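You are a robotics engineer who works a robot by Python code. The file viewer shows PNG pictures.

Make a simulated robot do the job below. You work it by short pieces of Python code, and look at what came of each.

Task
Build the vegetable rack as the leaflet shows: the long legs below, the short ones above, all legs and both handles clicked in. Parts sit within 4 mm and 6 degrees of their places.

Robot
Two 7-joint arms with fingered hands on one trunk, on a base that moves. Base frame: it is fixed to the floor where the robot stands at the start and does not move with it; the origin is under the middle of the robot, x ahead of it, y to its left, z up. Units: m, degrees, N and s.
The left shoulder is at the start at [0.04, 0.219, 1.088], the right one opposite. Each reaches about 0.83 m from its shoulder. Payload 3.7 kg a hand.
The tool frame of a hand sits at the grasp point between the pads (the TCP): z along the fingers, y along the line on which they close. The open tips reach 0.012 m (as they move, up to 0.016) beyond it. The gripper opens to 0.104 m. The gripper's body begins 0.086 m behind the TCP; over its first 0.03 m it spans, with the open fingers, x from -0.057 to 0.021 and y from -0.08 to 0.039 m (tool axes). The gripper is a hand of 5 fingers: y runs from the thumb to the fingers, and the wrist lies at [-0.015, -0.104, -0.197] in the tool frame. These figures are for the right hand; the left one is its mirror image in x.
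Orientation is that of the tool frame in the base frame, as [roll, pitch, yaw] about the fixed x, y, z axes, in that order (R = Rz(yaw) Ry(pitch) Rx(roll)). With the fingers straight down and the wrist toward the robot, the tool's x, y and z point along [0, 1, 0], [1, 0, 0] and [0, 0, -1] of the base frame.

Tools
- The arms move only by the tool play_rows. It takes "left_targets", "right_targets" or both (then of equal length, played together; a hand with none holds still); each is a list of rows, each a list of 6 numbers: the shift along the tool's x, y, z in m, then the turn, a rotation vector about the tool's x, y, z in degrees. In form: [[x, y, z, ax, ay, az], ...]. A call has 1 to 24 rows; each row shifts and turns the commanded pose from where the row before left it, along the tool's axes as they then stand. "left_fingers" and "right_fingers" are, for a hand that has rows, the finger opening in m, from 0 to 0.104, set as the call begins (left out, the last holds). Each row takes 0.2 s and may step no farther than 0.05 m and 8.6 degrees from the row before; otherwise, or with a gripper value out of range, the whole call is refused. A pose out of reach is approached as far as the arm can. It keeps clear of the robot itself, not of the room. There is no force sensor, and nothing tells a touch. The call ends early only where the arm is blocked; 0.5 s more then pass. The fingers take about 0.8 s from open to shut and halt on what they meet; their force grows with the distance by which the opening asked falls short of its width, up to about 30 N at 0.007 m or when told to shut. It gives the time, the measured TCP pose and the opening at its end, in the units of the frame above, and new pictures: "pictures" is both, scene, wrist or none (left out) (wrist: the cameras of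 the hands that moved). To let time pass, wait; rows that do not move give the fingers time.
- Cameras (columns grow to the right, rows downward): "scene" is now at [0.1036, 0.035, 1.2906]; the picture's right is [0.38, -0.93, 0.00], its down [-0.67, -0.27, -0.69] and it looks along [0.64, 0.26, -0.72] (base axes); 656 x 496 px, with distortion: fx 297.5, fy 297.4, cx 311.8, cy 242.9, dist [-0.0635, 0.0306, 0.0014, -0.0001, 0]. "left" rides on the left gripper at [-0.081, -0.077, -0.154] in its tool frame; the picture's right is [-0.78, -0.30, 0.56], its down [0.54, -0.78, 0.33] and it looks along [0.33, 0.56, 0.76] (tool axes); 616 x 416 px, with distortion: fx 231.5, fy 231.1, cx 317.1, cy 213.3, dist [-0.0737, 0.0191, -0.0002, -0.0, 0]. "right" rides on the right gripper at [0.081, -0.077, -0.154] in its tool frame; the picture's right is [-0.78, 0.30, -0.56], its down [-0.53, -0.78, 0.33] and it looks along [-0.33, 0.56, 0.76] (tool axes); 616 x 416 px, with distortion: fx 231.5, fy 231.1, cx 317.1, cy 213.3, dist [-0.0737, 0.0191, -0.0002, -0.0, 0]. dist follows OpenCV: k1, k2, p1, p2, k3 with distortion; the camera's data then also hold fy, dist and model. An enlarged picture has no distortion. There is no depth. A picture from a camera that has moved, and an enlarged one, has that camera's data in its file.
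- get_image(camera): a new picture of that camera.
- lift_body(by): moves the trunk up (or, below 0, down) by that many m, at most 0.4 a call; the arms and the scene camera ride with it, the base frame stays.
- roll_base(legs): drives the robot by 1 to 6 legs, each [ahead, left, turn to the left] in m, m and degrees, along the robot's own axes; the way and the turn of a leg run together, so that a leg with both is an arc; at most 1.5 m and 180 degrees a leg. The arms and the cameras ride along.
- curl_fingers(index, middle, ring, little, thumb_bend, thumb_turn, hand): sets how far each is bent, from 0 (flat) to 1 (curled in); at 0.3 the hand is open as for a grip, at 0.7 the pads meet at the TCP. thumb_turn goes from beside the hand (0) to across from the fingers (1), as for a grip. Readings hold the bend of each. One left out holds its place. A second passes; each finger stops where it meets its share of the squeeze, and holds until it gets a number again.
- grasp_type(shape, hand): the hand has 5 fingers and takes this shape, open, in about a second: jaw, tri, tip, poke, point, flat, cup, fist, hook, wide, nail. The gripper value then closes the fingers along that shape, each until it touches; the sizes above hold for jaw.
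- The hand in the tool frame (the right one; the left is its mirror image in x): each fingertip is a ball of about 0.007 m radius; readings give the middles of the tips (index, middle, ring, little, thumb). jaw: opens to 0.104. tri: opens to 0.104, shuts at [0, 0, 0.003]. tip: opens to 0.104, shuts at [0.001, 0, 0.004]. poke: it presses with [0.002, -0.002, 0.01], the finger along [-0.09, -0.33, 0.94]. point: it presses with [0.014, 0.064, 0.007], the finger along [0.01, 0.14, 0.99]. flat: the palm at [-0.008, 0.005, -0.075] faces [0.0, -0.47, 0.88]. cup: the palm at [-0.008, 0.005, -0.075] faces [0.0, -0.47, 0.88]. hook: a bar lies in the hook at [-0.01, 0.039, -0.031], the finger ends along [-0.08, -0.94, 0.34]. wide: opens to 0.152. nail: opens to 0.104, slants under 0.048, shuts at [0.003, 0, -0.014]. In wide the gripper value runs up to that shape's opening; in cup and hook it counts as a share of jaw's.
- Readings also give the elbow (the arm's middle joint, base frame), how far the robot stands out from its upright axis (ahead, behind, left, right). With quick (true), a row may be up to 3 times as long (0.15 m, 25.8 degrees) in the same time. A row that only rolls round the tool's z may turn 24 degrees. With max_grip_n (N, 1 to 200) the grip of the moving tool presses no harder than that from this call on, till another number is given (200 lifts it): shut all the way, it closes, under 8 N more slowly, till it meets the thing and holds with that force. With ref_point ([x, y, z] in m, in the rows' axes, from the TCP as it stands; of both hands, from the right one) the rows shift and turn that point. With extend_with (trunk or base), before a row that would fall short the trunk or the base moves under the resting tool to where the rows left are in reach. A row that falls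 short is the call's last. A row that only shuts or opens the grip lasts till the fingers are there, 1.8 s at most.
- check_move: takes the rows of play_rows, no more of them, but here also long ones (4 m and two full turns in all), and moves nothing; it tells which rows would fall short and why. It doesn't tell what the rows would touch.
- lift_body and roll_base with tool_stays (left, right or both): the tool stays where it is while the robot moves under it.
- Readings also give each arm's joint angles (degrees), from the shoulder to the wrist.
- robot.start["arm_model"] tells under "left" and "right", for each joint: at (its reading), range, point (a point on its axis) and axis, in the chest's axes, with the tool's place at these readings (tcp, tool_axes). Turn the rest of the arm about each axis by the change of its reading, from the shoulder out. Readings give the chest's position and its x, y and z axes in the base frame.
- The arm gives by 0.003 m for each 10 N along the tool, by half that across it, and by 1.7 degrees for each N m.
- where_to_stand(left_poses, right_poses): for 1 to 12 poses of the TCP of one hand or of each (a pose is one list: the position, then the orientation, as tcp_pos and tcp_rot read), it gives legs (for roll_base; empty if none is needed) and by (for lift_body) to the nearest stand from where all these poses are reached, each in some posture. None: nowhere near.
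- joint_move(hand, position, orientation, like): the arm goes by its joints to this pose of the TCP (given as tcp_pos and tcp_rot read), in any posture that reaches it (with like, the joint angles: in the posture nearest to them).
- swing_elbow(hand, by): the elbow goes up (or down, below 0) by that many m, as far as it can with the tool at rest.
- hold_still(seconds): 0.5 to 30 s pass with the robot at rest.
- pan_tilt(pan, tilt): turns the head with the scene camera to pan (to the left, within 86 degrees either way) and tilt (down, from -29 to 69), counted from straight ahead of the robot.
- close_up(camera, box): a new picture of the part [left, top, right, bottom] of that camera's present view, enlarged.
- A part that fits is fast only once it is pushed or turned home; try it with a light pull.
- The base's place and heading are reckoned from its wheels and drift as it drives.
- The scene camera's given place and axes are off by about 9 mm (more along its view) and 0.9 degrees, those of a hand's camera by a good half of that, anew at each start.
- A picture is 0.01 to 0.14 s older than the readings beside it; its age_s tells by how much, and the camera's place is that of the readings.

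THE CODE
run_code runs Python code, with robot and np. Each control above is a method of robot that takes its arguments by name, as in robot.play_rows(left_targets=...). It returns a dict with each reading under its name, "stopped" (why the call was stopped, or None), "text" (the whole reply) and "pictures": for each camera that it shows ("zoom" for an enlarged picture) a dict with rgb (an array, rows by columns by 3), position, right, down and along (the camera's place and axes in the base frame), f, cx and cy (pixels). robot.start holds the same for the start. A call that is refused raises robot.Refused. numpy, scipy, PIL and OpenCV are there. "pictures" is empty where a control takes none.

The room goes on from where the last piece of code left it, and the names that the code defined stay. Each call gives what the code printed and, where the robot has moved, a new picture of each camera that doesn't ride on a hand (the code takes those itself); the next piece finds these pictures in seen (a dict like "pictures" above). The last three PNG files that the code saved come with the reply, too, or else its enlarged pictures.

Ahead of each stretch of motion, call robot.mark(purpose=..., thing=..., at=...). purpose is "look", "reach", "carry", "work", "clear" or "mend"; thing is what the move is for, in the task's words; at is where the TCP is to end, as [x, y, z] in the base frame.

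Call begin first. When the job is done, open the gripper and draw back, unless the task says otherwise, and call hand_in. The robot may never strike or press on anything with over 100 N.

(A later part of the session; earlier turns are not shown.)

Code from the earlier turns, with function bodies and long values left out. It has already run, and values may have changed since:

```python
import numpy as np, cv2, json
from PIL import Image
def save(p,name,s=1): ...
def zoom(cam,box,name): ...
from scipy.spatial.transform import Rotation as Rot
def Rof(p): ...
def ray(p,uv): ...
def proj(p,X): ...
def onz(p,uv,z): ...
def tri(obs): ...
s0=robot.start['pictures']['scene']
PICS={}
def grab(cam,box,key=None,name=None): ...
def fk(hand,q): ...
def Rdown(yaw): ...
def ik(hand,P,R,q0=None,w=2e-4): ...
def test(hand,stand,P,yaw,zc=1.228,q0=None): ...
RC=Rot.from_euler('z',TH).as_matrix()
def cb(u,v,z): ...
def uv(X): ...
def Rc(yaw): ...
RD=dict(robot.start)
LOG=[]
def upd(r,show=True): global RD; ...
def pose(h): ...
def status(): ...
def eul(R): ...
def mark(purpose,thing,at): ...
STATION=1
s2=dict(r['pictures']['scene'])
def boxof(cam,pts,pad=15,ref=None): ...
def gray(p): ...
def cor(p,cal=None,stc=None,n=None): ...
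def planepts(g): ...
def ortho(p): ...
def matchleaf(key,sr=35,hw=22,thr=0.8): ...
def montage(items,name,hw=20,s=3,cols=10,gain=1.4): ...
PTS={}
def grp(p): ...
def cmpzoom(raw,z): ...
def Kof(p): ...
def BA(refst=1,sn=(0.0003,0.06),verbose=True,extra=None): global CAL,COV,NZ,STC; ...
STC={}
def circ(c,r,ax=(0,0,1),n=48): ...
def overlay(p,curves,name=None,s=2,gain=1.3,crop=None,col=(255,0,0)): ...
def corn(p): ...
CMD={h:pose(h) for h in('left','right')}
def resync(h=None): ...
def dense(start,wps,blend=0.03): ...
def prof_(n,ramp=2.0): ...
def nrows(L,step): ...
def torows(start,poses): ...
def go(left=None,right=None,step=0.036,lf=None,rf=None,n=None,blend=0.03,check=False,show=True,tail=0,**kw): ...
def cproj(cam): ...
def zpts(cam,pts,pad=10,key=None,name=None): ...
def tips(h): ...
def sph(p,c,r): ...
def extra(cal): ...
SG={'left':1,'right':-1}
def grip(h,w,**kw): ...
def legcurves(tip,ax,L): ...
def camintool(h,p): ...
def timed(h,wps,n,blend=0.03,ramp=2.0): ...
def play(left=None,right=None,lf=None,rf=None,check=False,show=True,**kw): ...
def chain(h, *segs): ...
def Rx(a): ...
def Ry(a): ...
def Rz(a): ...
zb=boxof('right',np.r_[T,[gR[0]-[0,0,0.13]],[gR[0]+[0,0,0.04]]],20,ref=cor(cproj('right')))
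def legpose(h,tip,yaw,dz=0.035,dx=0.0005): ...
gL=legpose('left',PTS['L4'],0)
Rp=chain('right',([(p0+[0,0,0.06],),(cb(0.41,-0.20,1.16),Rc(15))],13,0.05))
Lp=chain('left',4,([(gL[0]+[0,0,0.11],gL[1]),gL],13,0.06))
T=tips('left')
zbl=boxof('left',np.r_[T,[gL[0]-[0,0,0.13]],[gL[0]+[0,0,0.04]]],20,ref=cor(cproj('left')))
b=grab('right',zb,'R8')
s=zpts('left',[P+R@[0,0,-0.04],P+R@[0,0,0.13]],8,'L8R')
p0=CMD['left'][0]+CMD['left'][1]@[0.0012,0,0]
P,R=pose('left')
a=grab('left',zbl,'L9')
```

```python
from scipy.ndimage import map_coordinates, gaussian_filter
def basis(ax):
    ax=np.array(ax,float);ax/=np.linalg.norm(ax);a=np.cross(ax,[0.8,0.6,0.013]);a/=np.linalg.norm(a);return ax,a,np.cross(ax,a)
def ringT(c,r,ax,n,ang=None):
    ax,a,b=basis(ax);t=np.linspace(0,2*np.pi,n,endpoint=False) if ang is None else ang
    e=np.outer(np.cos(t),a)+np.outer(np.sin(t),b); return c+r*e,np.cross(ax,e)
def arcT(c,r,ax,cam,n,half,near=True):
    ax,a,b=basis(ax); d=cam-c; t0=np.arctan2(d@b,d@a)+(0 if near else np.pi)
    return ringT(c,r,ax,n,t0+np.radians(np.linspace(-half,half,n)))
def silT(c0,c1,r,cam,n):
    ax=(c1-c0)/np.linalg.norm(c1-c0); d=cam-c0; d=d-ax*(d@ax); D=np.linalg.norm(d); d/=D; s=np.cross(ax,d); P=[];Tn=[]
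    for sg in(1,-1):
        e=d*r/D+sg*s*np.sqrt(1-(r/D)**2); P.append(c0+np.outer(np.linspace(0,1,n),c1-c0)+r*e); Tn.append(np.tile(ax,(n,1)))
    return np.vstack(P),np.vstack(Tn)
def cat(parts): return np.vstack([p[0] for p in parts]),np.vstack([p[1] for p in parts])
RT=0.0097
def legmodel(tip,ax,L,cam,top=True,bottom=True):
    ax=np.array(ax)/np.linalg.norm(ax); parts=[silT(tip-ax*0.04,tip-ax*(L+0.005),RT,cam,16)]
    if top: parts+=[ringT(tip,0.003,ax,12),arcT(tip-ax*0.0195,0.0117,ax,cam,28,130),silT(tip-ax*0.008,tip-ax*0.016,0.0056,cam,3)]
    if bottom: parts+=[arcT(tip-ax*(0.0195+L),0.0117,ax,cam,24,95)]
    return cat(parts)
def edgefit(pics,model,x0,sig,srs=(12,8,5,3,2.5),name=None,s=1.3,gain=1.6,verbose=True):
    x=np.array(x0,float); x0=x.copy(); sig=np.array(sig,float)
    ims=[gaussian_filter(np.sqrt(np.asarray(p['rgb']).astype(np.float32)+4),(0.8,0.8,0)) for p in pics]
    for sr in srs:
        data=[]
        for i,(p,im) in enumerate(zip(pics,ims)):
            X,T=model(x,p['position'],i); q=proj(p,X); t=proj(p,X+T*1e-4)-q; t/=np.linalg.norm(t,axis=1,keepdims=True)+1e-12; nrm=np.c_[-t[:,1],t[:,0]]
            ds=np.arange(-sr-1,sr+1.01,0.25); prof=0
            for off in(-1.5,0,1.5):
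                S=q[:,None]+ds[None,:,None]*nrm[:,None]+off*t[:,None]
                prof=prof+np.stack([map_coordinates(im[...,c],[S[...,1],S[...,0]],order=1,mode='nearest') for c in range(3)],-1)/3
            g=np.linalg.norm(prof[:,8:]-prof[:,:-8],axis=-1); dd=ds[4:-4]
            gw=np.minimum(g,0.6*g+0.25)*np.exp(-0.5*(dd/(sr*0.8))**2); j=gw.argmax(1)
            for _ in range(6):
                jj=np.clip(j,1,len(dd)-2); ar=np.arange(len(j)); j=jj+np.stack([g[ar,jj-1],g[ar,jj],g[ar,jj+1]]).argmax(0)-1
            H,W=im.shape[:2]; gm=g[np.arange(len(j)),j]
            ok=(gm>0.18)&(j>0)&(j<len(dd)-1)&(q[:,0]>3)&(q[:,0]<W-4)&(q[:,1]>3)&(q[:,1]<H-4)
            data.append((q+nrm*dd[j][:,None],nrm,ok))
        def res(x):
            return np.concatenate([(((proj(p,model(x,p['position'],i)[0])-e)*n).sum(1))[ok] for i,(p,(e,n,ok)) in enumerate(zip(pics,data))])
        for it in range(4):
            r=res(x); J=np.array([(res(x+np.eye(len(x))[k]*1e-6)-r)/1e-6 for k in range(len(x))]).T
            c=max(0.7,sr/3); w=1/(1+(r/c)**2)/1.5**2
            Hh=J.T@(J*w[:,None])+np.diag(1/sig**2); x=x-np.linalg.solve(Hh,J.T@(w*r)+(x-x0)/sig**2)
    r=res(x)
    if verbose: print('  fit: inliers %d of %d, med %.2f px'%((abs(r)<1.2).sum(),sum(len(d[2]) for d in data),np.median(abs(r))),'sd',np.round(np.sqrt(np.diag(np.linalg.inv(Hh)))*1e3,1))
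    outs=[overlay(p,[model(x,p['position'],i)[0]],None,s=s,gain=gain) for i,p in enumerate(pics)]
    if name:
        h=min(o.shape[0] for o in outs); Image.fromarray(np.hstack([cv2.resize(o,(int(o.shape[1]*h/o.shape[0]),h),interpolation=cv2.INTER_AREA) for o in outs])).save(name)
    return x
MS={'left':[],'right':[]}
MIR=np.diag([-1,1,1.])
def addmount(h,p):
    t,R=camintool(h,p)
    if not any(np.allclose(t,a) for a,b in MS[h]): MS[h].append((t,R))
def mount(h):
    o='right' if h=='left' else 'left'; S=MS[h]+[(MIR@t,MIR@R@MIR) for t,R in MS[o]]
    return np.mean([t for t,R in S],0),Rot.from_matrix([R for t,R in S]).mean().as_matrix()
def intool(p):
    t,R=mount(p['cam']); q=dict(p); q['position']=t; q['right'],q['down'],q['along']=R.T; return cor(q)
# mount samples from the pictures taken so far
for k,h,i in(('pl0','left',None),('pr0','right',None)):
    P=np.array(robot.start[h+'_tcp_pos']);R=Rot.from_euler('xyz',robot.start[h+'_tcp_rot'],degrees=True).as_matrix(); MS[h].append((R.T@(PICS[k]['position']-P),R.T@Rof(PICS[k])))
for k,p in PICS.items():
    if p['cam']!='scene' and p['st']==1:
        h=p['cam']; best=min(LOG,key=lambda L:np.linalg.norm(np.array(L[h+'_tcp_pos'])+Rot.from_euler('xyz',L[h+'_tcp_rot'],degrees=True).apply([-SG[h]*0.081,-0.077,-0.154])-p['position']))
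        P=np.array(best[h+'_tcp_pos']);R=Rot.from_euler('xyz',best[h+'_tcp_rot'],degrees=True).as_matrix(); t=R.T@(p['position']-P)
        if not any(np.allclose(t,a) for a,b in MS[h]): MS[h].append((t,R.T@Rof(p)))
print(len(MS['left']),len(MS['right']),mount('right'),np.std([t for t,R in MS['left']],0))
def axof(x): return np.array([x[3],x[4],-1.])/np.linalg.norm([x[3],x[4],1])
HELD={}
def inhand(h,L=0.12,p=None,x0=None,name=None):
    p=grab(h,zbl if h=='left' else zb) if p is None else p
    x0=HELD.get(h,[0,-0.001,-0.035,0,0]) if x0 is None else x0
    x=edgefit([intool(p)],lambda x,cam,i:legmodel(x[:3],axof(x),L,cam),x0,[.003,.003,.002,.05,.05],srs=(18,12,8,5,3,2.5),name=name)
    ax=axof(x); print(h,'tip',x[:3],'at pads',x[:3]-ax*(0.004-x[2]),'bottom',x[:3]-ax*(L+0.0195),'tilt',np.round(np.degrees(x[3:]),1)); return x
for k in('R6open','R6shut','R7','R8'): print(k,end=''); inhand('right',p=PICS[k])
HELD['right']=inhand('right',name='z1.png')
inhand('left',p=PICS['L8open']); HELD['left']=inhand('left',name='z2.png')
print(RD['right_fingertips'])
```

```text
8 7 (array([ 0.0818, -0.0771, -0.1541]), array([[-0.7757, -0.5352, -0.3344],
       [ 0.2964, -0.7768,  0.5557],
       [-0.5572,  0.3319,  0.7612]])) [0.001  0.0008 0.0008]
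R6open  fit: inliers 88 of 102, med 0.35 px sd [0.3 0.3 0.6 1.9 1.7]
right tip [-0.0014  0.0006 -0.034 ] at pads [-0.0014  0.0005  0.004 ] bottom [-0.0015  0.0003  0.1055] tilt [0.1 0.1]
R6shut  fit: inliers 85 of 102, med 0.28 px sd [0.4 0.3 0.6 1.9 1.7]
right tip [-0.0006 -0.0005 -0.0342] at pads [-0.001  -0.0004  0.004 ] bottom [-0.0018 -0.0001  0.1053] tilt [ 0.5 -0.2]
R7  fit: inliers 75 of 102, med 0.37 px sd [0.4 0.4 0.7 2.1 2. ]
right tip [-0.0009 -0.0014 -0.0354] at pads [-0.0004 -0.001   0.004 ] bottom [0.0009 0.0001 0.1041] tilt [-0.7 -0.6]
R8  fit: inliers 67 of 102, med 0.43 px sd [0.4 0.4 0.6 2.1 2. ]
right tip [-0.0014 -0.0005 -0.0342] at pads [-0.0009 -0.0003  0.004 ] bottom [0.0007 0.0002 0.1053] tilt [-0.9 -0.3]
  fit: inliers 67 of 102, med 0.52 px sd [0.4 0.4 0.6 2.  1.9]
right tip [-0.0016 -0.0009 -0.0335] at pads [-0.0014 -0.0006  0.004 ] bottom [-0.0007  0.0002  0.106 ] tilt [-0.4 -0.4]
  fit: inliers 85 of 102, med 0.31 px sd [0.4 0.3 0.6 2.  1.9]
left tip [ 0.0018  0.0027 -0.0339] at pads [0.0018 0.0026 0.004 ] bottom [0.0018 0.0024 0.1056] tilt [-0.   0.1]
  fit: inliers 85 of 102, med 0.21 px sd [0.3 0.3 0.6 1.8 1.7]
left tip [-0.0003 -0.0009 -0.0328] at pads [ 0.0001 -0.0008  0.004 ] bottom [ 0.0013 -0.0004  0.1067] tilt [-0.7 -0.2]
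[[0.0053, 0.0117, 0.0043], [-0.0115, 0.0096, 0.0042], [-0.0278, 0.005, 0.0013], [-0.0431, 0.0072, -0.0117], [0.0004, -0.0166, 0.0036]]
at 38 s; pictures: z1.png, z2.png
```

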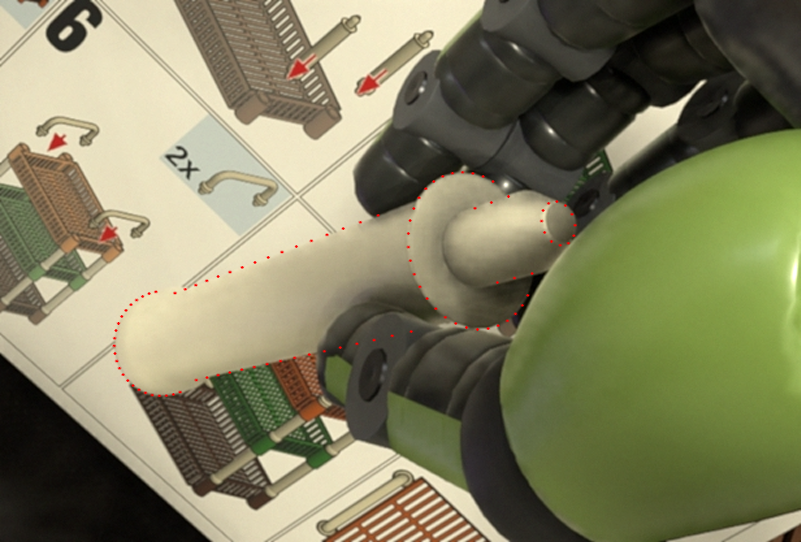

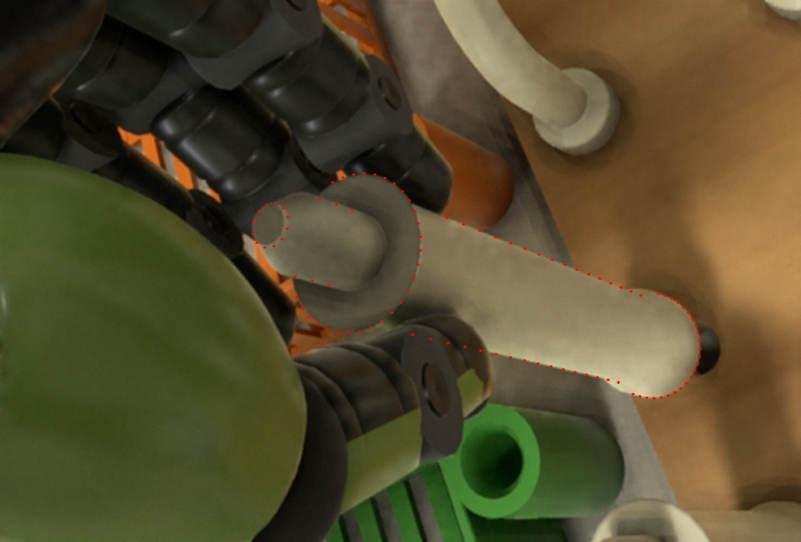

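```python
p0=CMD['left'][0]
play(left=chain('left',([(p0+[0,0,0.115],),(cb(0.41,0.22,1.16),Rc(-15))],11,0.05)),show=False)
x=inhand('left')
def basepose():
    x,y,a=RD['robot x, y, heading']; return np.array([x,y,0.]),Rz(a)
def drive(legs,**kw):
    global STATION
    b0,R0=basepose(); r=upd(robot.roll_base(legs=legs,**kw),False); b1,R1=basepose()
    for h in CMD: CMD[h]=(b1+R1@R0.T@(CMD[h][0]-b0),R1@R0.T@CMD[h][1])
    STATION+=1; status(); print('  base uv',uv(b1)[:2],'station',STATION)
    for h in CMD:
        p,R=pose(h); print('  ',h,'meas-cmd uvz mm',np.round(uv(p-CMD[h][0])*1e3,1),'deg',np.round(uv(np.degrees(Rot.from_matrix(R@CMD[h][1].T).as_rotvec())),2))
    return r
if abs(x[0])<0.003:
    drive([[0.02,-0.53,0.4]])
    upd(robot.pan_tilt(pan=-4,tilt=50),False)
    HELD['right']=inhand('right');HELD['left']=inhand('left')
```

```text
left meas-cmd uvz mm [ 0.6  1.2 -0.3] deg [ 0.   0.  -0.2]
  fit: inliers 80 of 102, med 0.29 px sd [0.4 0.3 0.6 1.9 1.8]
left tip [-0.0007 -0.0004 -0.0326] at pads [-0.     -0.0006  0.004 ] bottom [ 0.0017 -0.0009  0.1069] tilt [-1.   0.2]
t 44.6 base [0.265, -0.4808, 23.1] chest z 1.2273
  left uvz [ 0.4287 -0.313   1.1588] rot [  0.   -0.1 -14.7] w 0.0069 q [ 97  72 -66 134  85 -86  48] elb [ 0.21 -0.03  1.25]
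  right uvz [ 0.4307 -0.7342  1.1622] rot [ 0.1 -0.2 15.6] w 0.0089 q [ 115   65  -86  134  -94   80 -124] elb [ 0.23 -1.04  1.29]
  base uv [ 0.0523 -0.5465] station 2
   left meas-cmd uvz mm [-7.8  3.1 -1.2] deg [-0.03 -0.1   0.1 ]
   right meas-cmd uvz mm [-7.3  1.9  2.2] deg [ 0.15 -0.17  0.4 ]
  fit: inliers 84 of 102, med 0.29 px sd [0.4 0.4 0.6 1.9 1.8]
right tip [-0.0012 -0.0009 -0.0337] at pads [-0.0011 -0.0006  0.004 ] bottom [-0.0006  0.0001  0.1058] tilt [-0.3 -0.4]
  fit: inliers 79 of 102, med 0.43 px sd [0.4 0.3 0.6 1.9 1.8]
left tip [-0.0006 -0.0006 -0.0327] at pads [-0.     -0.0007  0.004 ] bottom [ 0.0016 -0.001   0.1068] tilt [-0.9  0.2]
at 46 s; pictures: scene, 144_zoom.png, 147_zoom.png, 148_zoom.png
```

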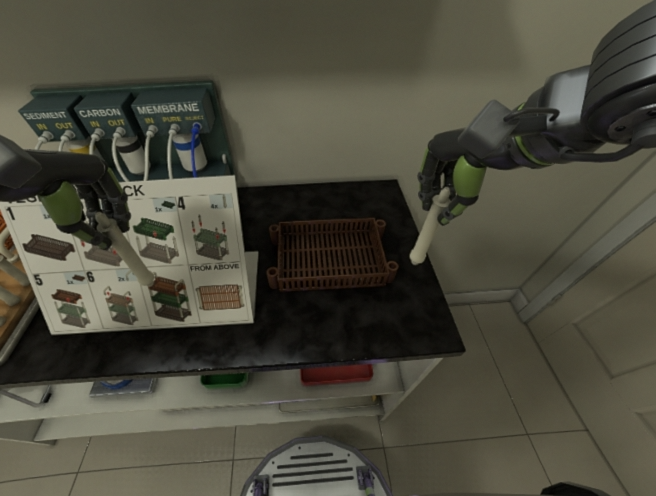

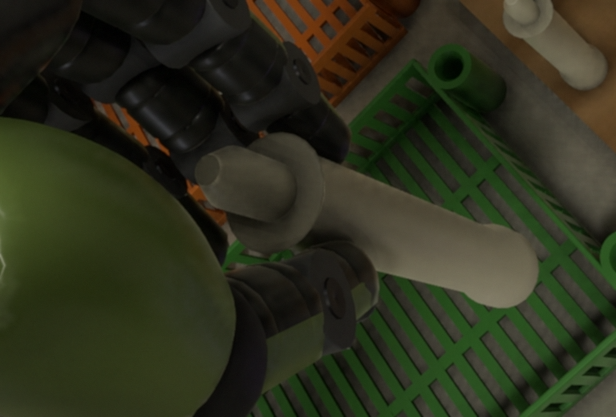

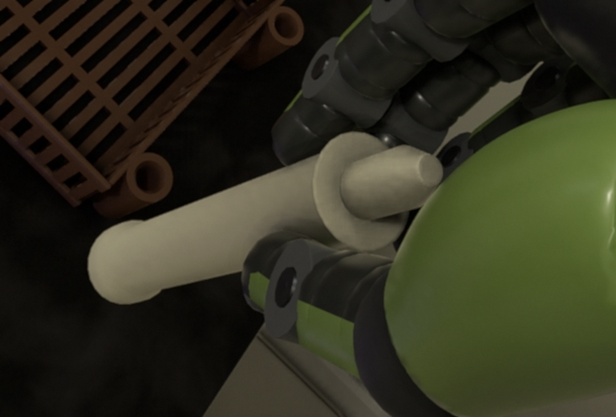

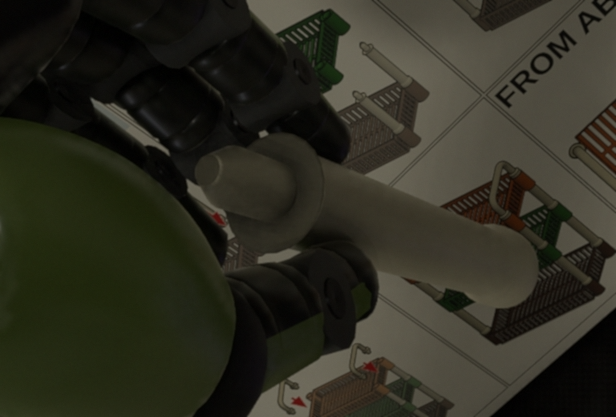

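```python
resync()
def dummy(): Image.fromarray(np.zeros((8,8,3),np.uint8)).save('z1.png')
s=cor(cproj('scene'))
g0={n:onz(s,q,0.9) for n,q in dict(FL=(272,272),BL=(273,228),BR=(381,223),FR=(393,264)).items()}
for n in g0: print(n,uv(g0[n]))
G=np.array(list(g0.values()))
ps=zpts('scene',G,18,'S10'); pr_=zpts('right',G,18,'R10'); pl_=zpts('left',G,18,'L10')
for i,p in enumerate((ps,pr_,pl_)): overlay(cor(p),[circ(c,0.013,n=24) for c in G],'z%d.png'%(i+1),s=1.5,gain=2.2)
```

```text
FL [ 0.5325 -0.4879  0.9   ]
BL [ 0.6635 -0.4887  0.9   ]
BR [ 0.6581 -0.7555  0.9   ]
FR [ 0.532  -0.7536  0.9   ]
at 46 s; pictures: z1.png, z2.png, z3.png
```

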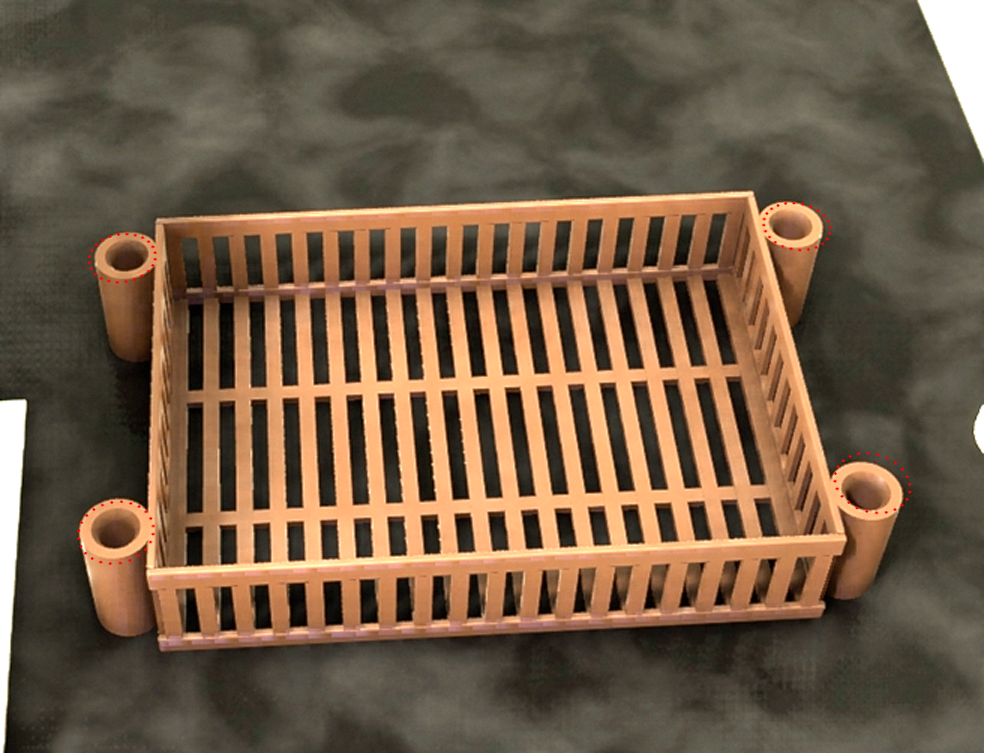

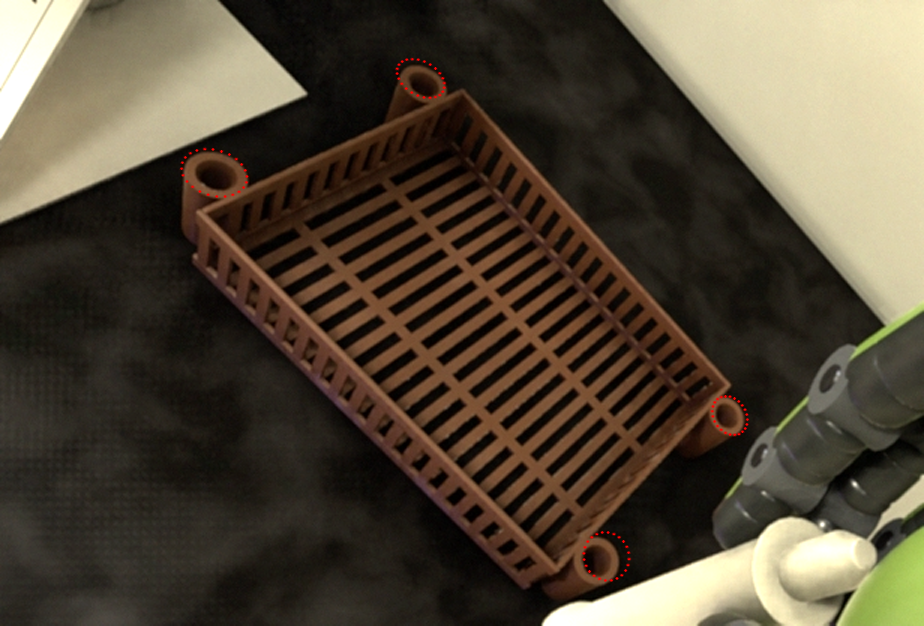

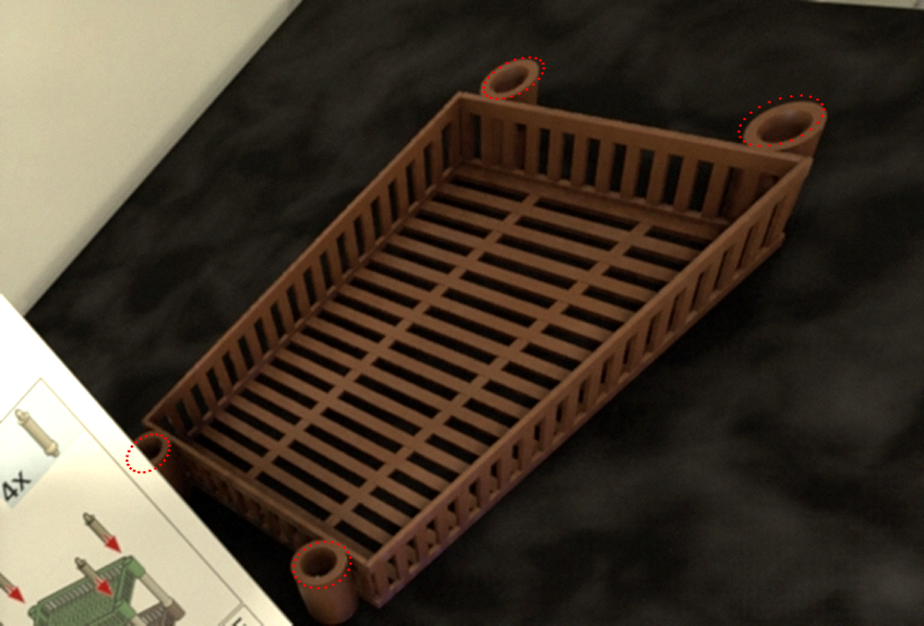

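```python
DIM=dict(a=0.1325,b=0.065,ro=0.012,ri=0.007,A=0.121,B=0.081,H=0.052)
SN=dict(FL=(-1,1),BL=(1,1),BR=(1,-1),FR=(-1,-1))
def bR(x): return RC@Rot.from_rotvec(x[3:6]).as_matrix()
def sock(x,n,D=None):
    D=D or DIM; return cb(*x[:3])+bR(x)@[SN[n][0]*D['b'],SN[n][1]*D['a'],0]
def lineT(a,b,n,m=0.06): return a+np.outer(np.linspace(m,1-m,n),b-a),np.tile((b-a)/np.linalg.norm(b-a),(n,1))
def basketmodel(x,cam,D=None,rings=True,rim=True,sides=True):
    D=D or DIM; R=bR(x); c=cb(*x[:3]); parts=[]
    if rings:
        for n in SN: s=sock(x,n,D); parts+=[ringT(s,D['ro'],R[:,2],20),ringT(s,D['ri'],R[:,2],12)]
    if rim:
        C=[c+R@[SN[n][0]*D['B'],SN[n][1]*D['A'],0] for n in SN]
        for i in range(4): parts.append(lineT(C[i],C[(i+1)%4],14))
    return cat(parts)
c0=uv(G.mean(0))
def m(x,cam,i): return basketmodel(x,cam,dict(a=x[6],b=x[7],ro=x[8],ri=x[9],A=x[10],B=x[11]))
x=edgefit([cor(p) for p in(ps,pr_,pl_)],m,[c0[0]-0.001,c0[1],0.9,0,0,-0.005,0.1325,0.065,0.012,0.007,0.121,0.081],[.003,.003,.003,.002,.002,.02,.002,.002,.001,.001,.002,.002],srs=(5,4,3,2.5,2),name='z1.png',s=1.2,gain=2)
print(x)
for p in(ps,pr_,pl_):
    y=edgefit([cor(p)],lambda y,cam,i:m(np.r_[y,x[6:]],cam,i),x[:6],[.003,.003,.0001,.0001,.0001,.02],srs=(3,2.5,2));print(y)
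s=cor(cproj('scene'))
q=zpts('scene',[cb(0.43,-0.445,0.85),cb(0.6,-0.445,1.11)],10,'S10l'); overlay(q,[],'z2.png',s=1.2)
```

```text
fit: inliers 372 of 552, med 0.36 px sd [0.2 0.1 0.3 1.3 1.7 1.  0.1 0.1 0.1 0.1 0.2 0.2]
[ 0.5961 -0.6205  0.9008 -0.0004 -0.0004 -0.0211  0.1313  0.0651  0.0126  0.0082  0.1203  0.0821]
  fit: inliers 169 of 184, med 0.25 px sd [0.1 0.1 0.1 0.1 0.1 0.9]
[ 0.596  -0.6204  0.9007 -0.0004 -0.0004 -0.0207]
  fit: inliers 152 of 184, med 0.56 px sd [0.2 0.2 0.1 0.1 0.1 1.3]
[ 0.5938 -0.622   0.9007 -0.0004 -0.0004 -0.0233]
  fit: inliers 156 of 184, med 0.26 px sd [0.2 0.2 0.1 0.1 0.1 1.2]
[ 0.5964 -0.6207  0.9008 -0.0004 -0.0004 -0.0226]
at 46 s; pictures: z2.png
```

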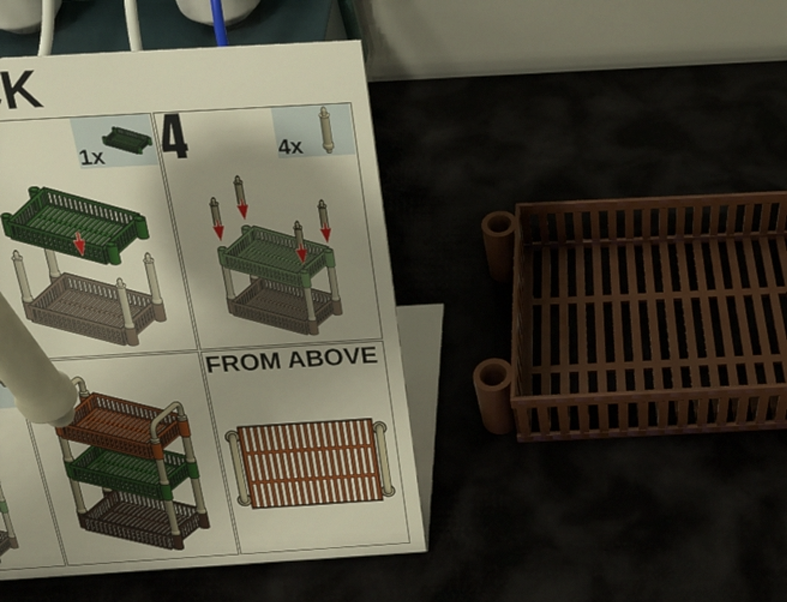

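```python
DIM.update(a=0.1313,b=0.0651,ro=0.0126,ri=0.0082,A=0.1203,B=0.0821)
BRN=x[:6].copy()
qc=cor(q); print('leaf BR',uv(onz(qc,np.array([428,551])/1.2,0.852)),'foot',uv(onz(qc,np.array([443,304])/1.2,0.852)),'TR',[uv(onz(qc,np.array([360,40])/1.2,z)) for z in(1.10,1.11,1.12)])
print(uv(tri([(cor(s2),(627,178)),(cor(s0,stc=STC),(566,104))])[0]))
for n in SN: print(n,uv(sock(BRN,n)))
def holdpose(h,sk,yaw,gap,L=0.12,x=None):
    # TCP pose that puts the held leg upright with its lower shoulder `gap` above socket top sk
    x=HELD[h] if x is None else x; ax=axof(x); R=Rc(yaw); a=R@ax
    R=Rot.from_rotvec(np.cross(a,[0,0,1.])).as_matrix()@R
    bot=x[:3]-ax*(L+0.0195); return np.array(sk)+[0,0,gap]-R@bot,R
tR=holdpose('right',sock(BRN,'BL'),15,0.034)
print(uv(tR[0]))
Rp=chain('right',([(cb(0.60,-0.56,1.13),tR[1]),(tR[0]+[0,0,0.05],tR[1]),tR],14,0.05))
play(right=Rp,check=True)
P,R=tR
for nm,w in dict(cam=[0.082,-0.077,-0.154],idx=[0.024,0.03,-0.06],body=[0.021,-0.08,-0.09],wrist=[-0.015,-0.104,-0.197]).items(): print(nm,uv(P+R@w),uv(P+R@w)[2]-0.034)
dummy()
```

```text
leaf BR [ 0.4412 -0.4448  0.852 ] foot [ 0.633  -0.4454  0.852 ] TR [array([ 0.6127, -0.4397,  1.1   ]), array([ 0.5989, -0.4431,  1.11  ]), array([ 0.5851, -0.4465,  1.12  ])]
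Traceback (most recent call last):
  File "code44", line 5, in <module>
    print(uv(tri([(cor(s2),(627,178)),(cor(s0,stc=STC),(566,104))])[0]))
                                       ~~~^^^^^^^^^^^^
  File "code16", line 8, in cor
    c=cal[p['cam']] if n is None else cal[p['cam']]+n
          ~^^^^^^^
KeyError: 'cam'
at 46 s; pictures: none, as the robot has not moved
```

```python
for n in SN: print(n,uv(sock(BRN,n)))
def holdpose(h,sk,yaw,gap,L=0.12,x=None):
    x=HELD[h] if x is None else x; ax=axof(x); R=Rc(yaw); a=R@ax
    R=Rot.from_rotvec(np.cross(a,[0,0,1.])).as_matrix()@R
    bot=x[:3]-ax*(L+0.0195); return np.array(sk)+[0,0,gap]-R@bot,R
for yaw in(0,15,25):
    P,R=holdpose('right',sock(BRN,'BL'),yaw,0.0)
    print(yaw,{nm:np.round(uv(P+R@w),3).tolist() for nm,w in dict(cam=[0.082,-0.077,-0.154],idx=[0.024,0.03,-0.06],body=[0.021,-0.08,-0.09],body2=[0.024,-0.04,-0.07],wrist=[-0.015,-0.104,-0.197]).items()})
tR=holdpose('right',sock(BRN,'BL'),20,0.034)
Rp=chain('right',([(cb(0.60,-0.56,1.13),tR[1]),(tR[0]+[0,0,0.05],tR[1]),tR],14,0.05))
play(right=Rp,check=True)
dummy()
```

```text
FL [ 0.5338 -0.4879  0.9007]
BL [ 0.664  -0.4906  0.9007]
BR [ 0.6584 -0.7532  0.9008]
FR [ 0.5283 -0.7504  0.9008]
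0 {'cam': [0.589, -0.407, 1.161], 'idx': [0.695, -0.465, 1.066], 'body': [0.585, -0.468, 1.097], 'body2': [0.625, -0.465, 1.077], 'wrist': [0.562, -0.504, 1.204]}
15 {'cam': [0.569, -0.429, 1.161], 'idx': [0.687, -0.458, 1.066], 'body': [0.582, -0.489, 1.097], 'body2': [0.62, -0.476, 1.077], 'wrist': [0.569, -0.53, 1.204]}
25 {'cam': [0.56, -0.446, 1.161], 'idx': [0.681, -0.455, 1.066], 'body': [0.583, -0.503, 1.097], 'body2': [0.618, -0.484, 1.077], 'wrist': [0.577, -0.545, 1.204]}
every row is in reach
right fingertips at the last pose, as now bent (base frame): [[0.808, -0.174, 1.037], [0.818, -0.187, 1.037], [0.825, -0.202, 1.04], [0.838, -0.212, 1.053], [0.792, -0.197, 1.038]]
at 46 s; pictures: scene, z1.png
```

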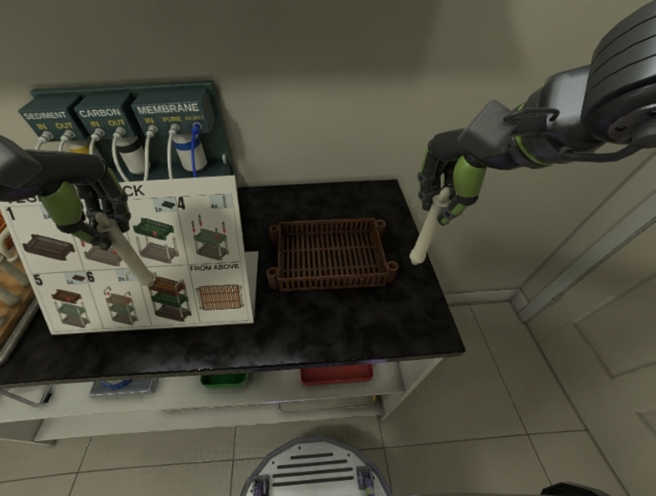

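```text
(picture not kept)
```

```python
tR=holdpose('right',sock(BRN,'BL'),27,0.032)
mark('carry','long leg',tR[0]-[0,0,0.032])
Rp=chain('right',([(cb(0.61,-0.55,1.12),tR[1]),(tR[0]+[0,0,0.035],tR[1]),tR],13,0.05))
play(right=Rp)
def sockmodel(c,cam,outer=True):
    z=np.array([0,0,1.]); return cat([ringT(c,DIM['ro'],z,28),ringT(c,DIM['ri'],z,16),silT(c-[0,0,0.004],c-[0,0,0.035],DIM['ro'],cam,6)])
def gapcheck(h,sk,L=0.12,cams=('scene',),name='z1.png'):
    HELD[h]=inhand(h,L); x=HELD[h]; ax=axof(x); P,R=pose(h); tipw=P+R@x[:3]; aw=R@ax; bot=tipw-aw*(L+0.0195)
    ps=[zpts(c,[bot+[0,0,0.035],sk-[0,0,0.02]],12) for c in (h,)+tuple(cams)]; outs=[]; ds=[]
    for p in ps:
        pc=cor(p)
        b=edgefit([pc],lambda y,cam,i:cat([silT(np.r_[y,bot[2]]+aw*0.015,np.r_[y,bot[2]]+aw*0.05,RT,cam,8),arcT(np.r_[y,bot[2]],0.0117,aw,cam,30,95)]),bot[:2],[.003,.003],srs=(10,6,4,3),verbose=False)
        s=edgefit([pc],lambda y,cam,i:sockmodel(np.r_[y,sk[2]],cam),sk[:2],[.002,.002],srs=(7,5,3,2.5),verbose=False)
        b=np.r_[b,bot[2]]; s=np.r_[s,sk[2]]; plug=b-aw*0.017
        print('  ',p['cam'],'socket-plug uvz mm',np.round(uv(s-plug)*1e3,1),'| leg vs FK',np.round(uv(b-bot)*1e3,1)[:2],'socket vs model',np.round(uv(s-sk)*1e3,1)[:2]); ds.append(s-plug)
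        o=overlay(pc,[arcT(b,0.0117,aw,pc['position'],20,95)[0],circ(s,DIM['ro'],n=24)],s=1,gain=1.8); outs.append(o[:416,:616])
    Image.fromarray(np.hstack(outs)).save(name); print('   leg axis uv deg',np.round(np.degrees(uv(aw)[:2]),1),'shoulder gap mm',round((bot[2]-sk[2])*1e3,1)); return ds
ds=gapcheck('right',sock(BRN,'BL'))
```

```text
t 49.5 base [0.2651, -0.4809, 23.1] chest z 1.2253
  left uvz [ 0.4303 -0.3135  1.1598] rot [  0.   -0.1 -14.7] w 0.0069 q [ 98  72 -66 134  86 -86  48] elb [ 0.2  -0.03  1.25]
  right uvz [ 0.6634 -0.4884  1.0388] rot [-0.6  0.4 27.2] w 0.0089 q [  94    8  -94   67 -107   58 -142] elb [ 0.4  -0.79  1.25]
   right meas-cmd uvz mm [-0.7  0.9  0.2] deg [-0.29 -0.12  0.2 ]
  fit: inliers 87 of 102, med 0.29 px sd [0.4 0.3 0.6 1.9 1.7]
right tip [-0.0013 -0.0009 -0.0338] at pads [-0.0011 -0.0006  0.004 ] bottom [-0.0006  0.0001  0.1057] tilt [-0.3 -0.4]
   right socket-plug uvz mm [  0.5  -0.3 -15.4] | leg vs FK [-0.2 -0.4] socket vs model [-0.  -0.4]
   scene socket-plug uvz mm [ -1.5  -1.3 -15.4] | leg vs FK [1.9 0.9] socket vs model [-0.  -0.1]
   leg axis uv deg [-0.1  0.3] shoulder gap mm 32.4
at 50 s; pictures: scene, z1.png
```

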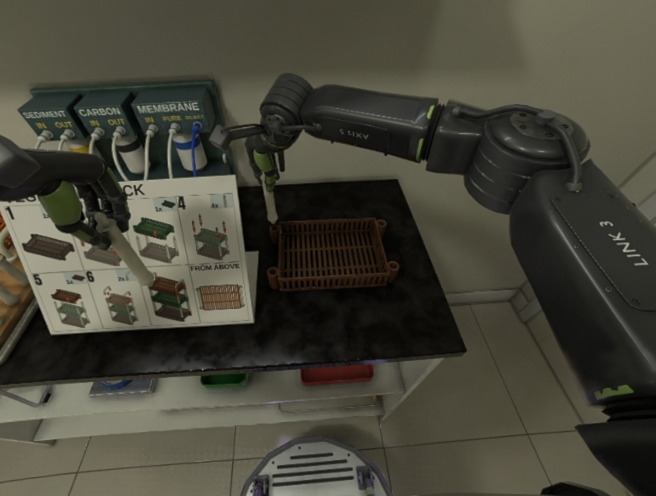

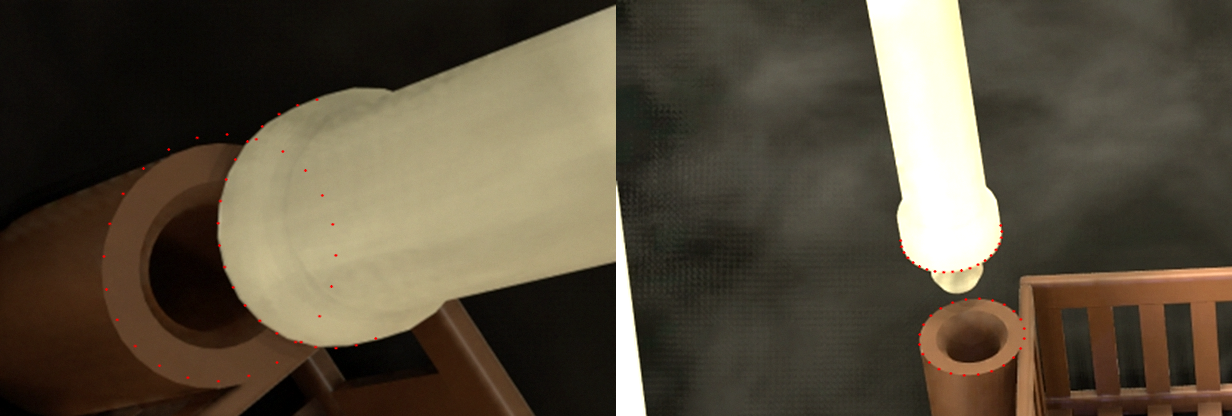

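```python
p0,R0=CMD['right']; pA=p0+cb(-0.0003,-0.0007,0)
play(right=chain('right',([(pA-[0,0,0.010],),(pA-[0,0,0.0265],)],5)),show=False)
print(RD['right_fingertips'])
HELD['right']=inhand('right')
def seatview(sk,cam='scene',name='z1.png',s=1.3,gain=1.2,key=None):
    p=zpts(cam,[sk+[0,0,0.03],sk-[0,0,0.025]],14,key); overlay(cor(p),[],name,s=s,gain=gain); return p
def seatgap(sk,cam='scene',g0=0.003,name='z1.png',r=0.0117):
    p=cor(zpts(cam,[sk+[0,0,0.03],sk-[0,0,0.025]],14)); z=np.array([0,0,1.])
    s=edgefit([p],lambda y,c,i:cat([arcT(np.r_[y,sk[2]],DIM['ro'],z,c,24,85),silT(np.r_[y,sk[2]-0.004],np.r_[y,sk[2]-0.04],DIM['ro'],c,8)]),sk[:2],[.002,.002],srs=(6,4,3),verbose=False); s=np.r_[s,sk[2]]
    g=edgefit([p],lambda y,c,i:arcT(s+[y[1],y[2],y[0]],r,z,c,30,90),[g0,0,0],[.004,.0002,.0002],srs=(16,10,6,4,3),verbose=False)
    overlay(p,[arcT(s,DIM['ro'],z,p['position'],14,85)[0],arcT(s+[0,0,g[0]],r,z,p['position'],14,90)[0]],name,s=1,gain=1.1)
    print('   gap mm %.1f'%(g[0]*1e3),'socket shift',np.round(uv(s-sk)*1e3,1)); return g[0]
seatgap(sock(BRN,'BL'),g0=0.006)
```

```text
right meas-cmd uvz mm [-0.6 -0.3 -0.4] deg [-0.29 -0.12  0.2 ]
[[0.0053, 0.0117, 0.0043], [-0.0108, 0.0107, 0.0045], [-0.0278, 0.005, 0.0013], [-0.0431, 0.0072, -0.0117], [-0.0011, -0.0159, 0.0026]]
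  fit: inliers 83 of 102, med 0.26 px sd [0.4 0.4 0.6 2.  1.8]
right tip [-0.0023 -0.0007 -0.0337] at pads [-0.0015 -0.0005  0.004 ] bottom [0.0008 0.0002 0.1057] tilt [-1.3 -0.4]
   gap mm 6.6 socket shift [-0.   0.1  0. ]
at 51 s; pictures: scene, z1.png
```

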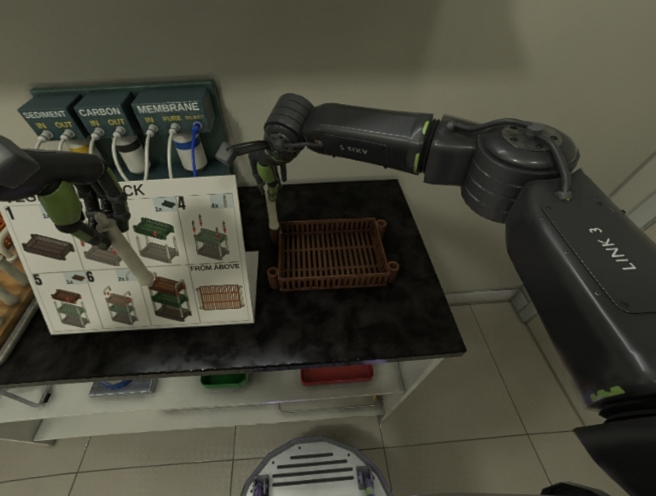

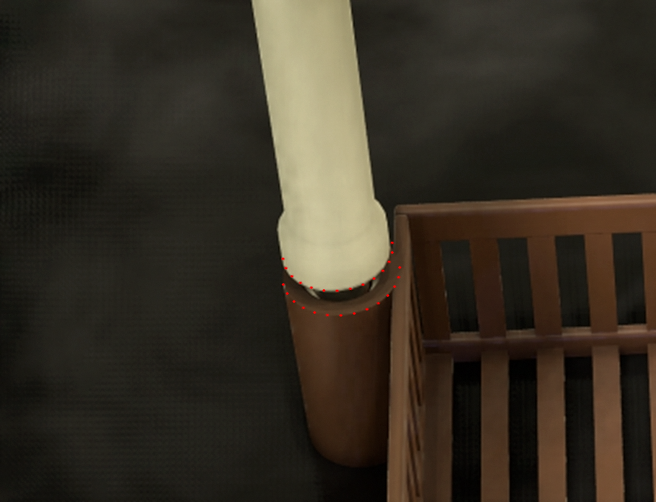

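```python
mark('work','long leg',CMD['right'][0]-[0,0,0.007])
p0,R0=CMD['right']; pA=p0+R0@[0.0007,0,0]
play(right=[(pA-[0,0,d],R0) for d in(0.0005,0.002,0.0045,0.007,0.009,0.010)],rf=0.0,max_grip_n=12,show=False)
print(RD['right_fingertips'],RD['right_tcp_pos'])
HELD['right']=inhand('right')
seatgap(sock(BRN,'BL'),g0=0.002)
```

```text
right meas-cmd uvz mm [-1.3 -1.8  2.3] deg [-0.11 -0.25  0.3 ]
[[0.0058, 0.0117, 0.004], [-0.0108, 0.0107, 0.0045], [-0.0278, 0.005, 0.0013], [-0.0431, 0.0072, -0.0117], [0.0004, -0.0146, 0.003]] [0.8028, -0.1879, 1.0043]
  fit: inliers 86 of 102, med 0.25 px sd [0.4 0.3 0.6 1.9 1.7]
right tip [-0.0014 -0.     -0.0342] at pads [-0.0011  0.0001  0.004 ] bottom [-0.0001  0.0005  0.1053] tilt [-0.5 -0.2]
   gap mm -1.1 socket shift [1.  0.4 0. ]
at 53 s; pictures: scene, z1.png
```

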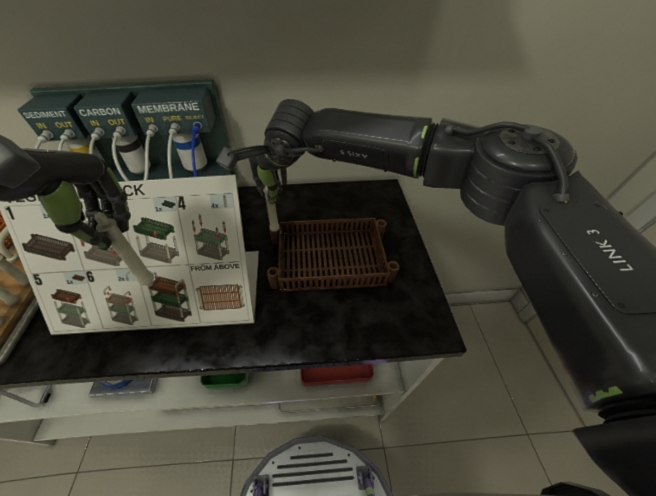

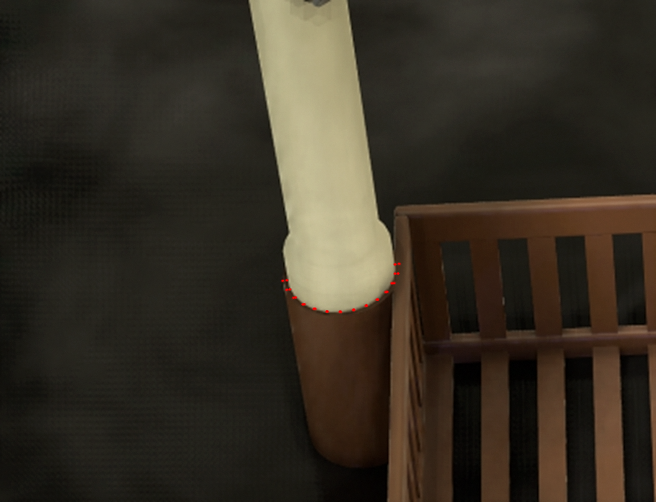

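```python
p0,R0=CMD['right']
play(right=[(p0-[0,0,d],R0) for d in(0.0015,0.003)],show=False)
print(RD['right_fingertips'],RD['right_tcp_pos'])
HELD['right']=inhand('right')
pa=seatview(sock(BRN,'BL'),name='z1.png',s=1)
play(right=[(p0+[0,0,d],R0) for d in(0.0,0.004,0.007)],show=False)
print(RD['right_fingertips'],RD['right_tcp_pos'])
HELD['right']=inhand('right')
pb=seatview(sock(BRN,'BL'),name='z1.png',s=1)
Image.fromarray(np.hstack([pa['rgb'],pb['rgb']])).save('z1.png')
```

```text
right meas-cmd uvz mm [-1.1 -0.2  3.9] deg [-0.11 -0.25  0.3 ]
[[0.0068, 0.011, 0.0038], [-0.011, 0.0103, 0.0037], [-0.0278, 0.005, 0.0013], [-0.0431, 0.0072, -0.0117], [0.0004, -0.0146, 0.003]] [0.8023, -0.1863, 1.0029]
  fit: inliers 85 of 102, med 0.24 px sd [0.4 0.3 0.6 1.9 1.8]
right tip [-0.0015 -0.     -0.0351] at pads [-0.001 -0.     0.004] bottom [0.0003 0.     0.1044] tilt [-0.8 -0. ]
   right meas-cmd uvz mm [-1.7 -1.6  1.7] deg [-0.34 -0.03  0.2 ]
[[0.0064, 0.0117, 0.0044], [-0.011, 0.0103, 0.0037], [-0.0278, 0.005, 0.0013], [-0.0431, 0.0072, -0.0117], [0.0004, -0.0146, 0.003]] [0.8023, -0.1879, 1.0107]
  fit: inliers 82 of 102, med 0.25 px sd [0.4 0.4 0.7 2.  1.9]
right tip [-0.0014 -0.001  -0.0347] at pads [-0.0006 -0.0004  0.004 ] bottom [0.0014 0.0013 0.1047] tilt [-1.1 -1. ]
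at 54 s; pictures: scene, z1.png
```

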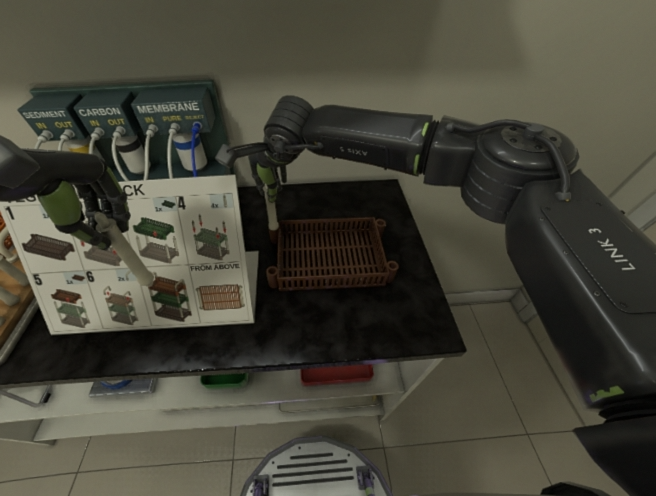

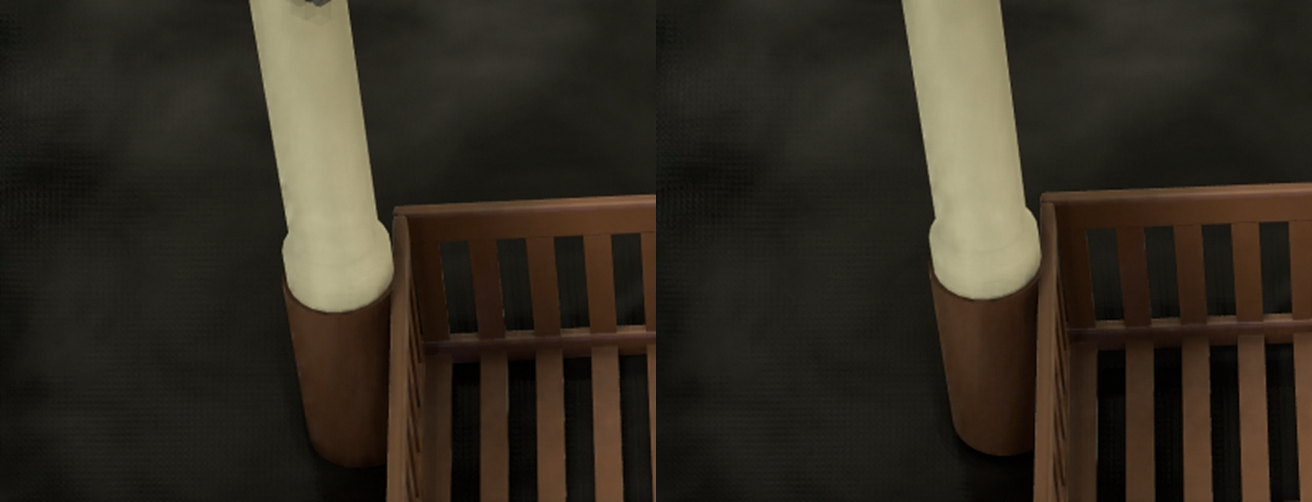

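```python
p1,R0=CMD['right']; pdn=p1-[0,0,0.0055]
play(right=[(p1-[0,0,0.003],R0),(pdn,R0)],show=False)
mark('clear','long leg',cb(0.43,-0.80,1.16))
CMD['right']=(pdn,R0)
Rp=chain('right',2,([(pdn+[0,0,0.095],),(cb(0.43,-0.82,1.16),Rc(10))],15,0.04))
play(right=Rp,rf=0.042,show=False)
def drive(legs,**kw):
    global STATION
    err={h:pose(h)[0]-CMD[h][0] for h in CMD}; rel={h:pose(h)[1].T@CMD[h][1] for h in CMD}
    r=upd(robot.roll_base(legs=legs,**kw),False)
    for h in CMD: p,R=pose(h); CMD[h]=(p-np.clip(err[h],-0.001,0.001)*0.6,R@rel[h])
    STATION+=1; status(); print('  base uv',uv(basepose()[0])[:2],'station',STATION); return r
mark('carry','long leg',sock(BRN,'BR')+[0,0,0.106])
drive([[0.0,-0.15,0.0]])
def findbasket(x0,cams=('scene',),name='z1.png',free=False,srs=(14,10,7,5,3,2.5),sig=0.008,**kw):
    G=np.array([sock(x0,n) for n in SN]); ps=[cor(zpts(c,G,20)) for c in cams]
    s=[sig,sig,.0001,.0001,.0001,.03] if not free else [sig,sig,.004,.03,.03,.03]
    x=edgefit(ps,lambda y,cam,i:basketmodel(y,cam,**kw),x0,s,srs=srs,name=name,s=1 if len(ps)<3 else 0.9,gain=1.7); print('  basket',x[:3],np.round(np.degrees(x[3:]),2)); return x
BRN=findbasket(BRN)
```

```text
right meas-cmd uvz mm [-1.7 -0.9  1.5] deg [-0.34 -0.03  0.2 ]
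   right meas-cmd uvz mm [-0.7  0.8  1.8] deg [ 0.12 -0.08  0.3 ]
t 62.7 base [0.3196, -0.616, 23.1] chest z 1.2286
  left uvz [ 0.4279 -0.4688  1.1596] rot [  0.2   0.  -15. ] w 0.0069 q [ 97  72 -66 134  85 -85  48] elb [ 0.21 -0.19  1.25]
  right uvz [ 0.4278 -0.9738  1.1612] rot [ 0.1 -0.1  9.9] w 0.0398 q [ 113   79  -84  132  -93   81 -136] elb [ 0.15 -1.22  1.26]
  base uv [ 0.0487 -0.6923] station 3
  fit: inliers 142 of 184, med 0.29 px sd [0.1 0.1 0.1 0.1 0.1 1. ]
  basket [ 0.5942 -0.6233  0.9008] [-0.02 -0.03 -1.27]
at 63 s; pictures: scene, z1.png
```

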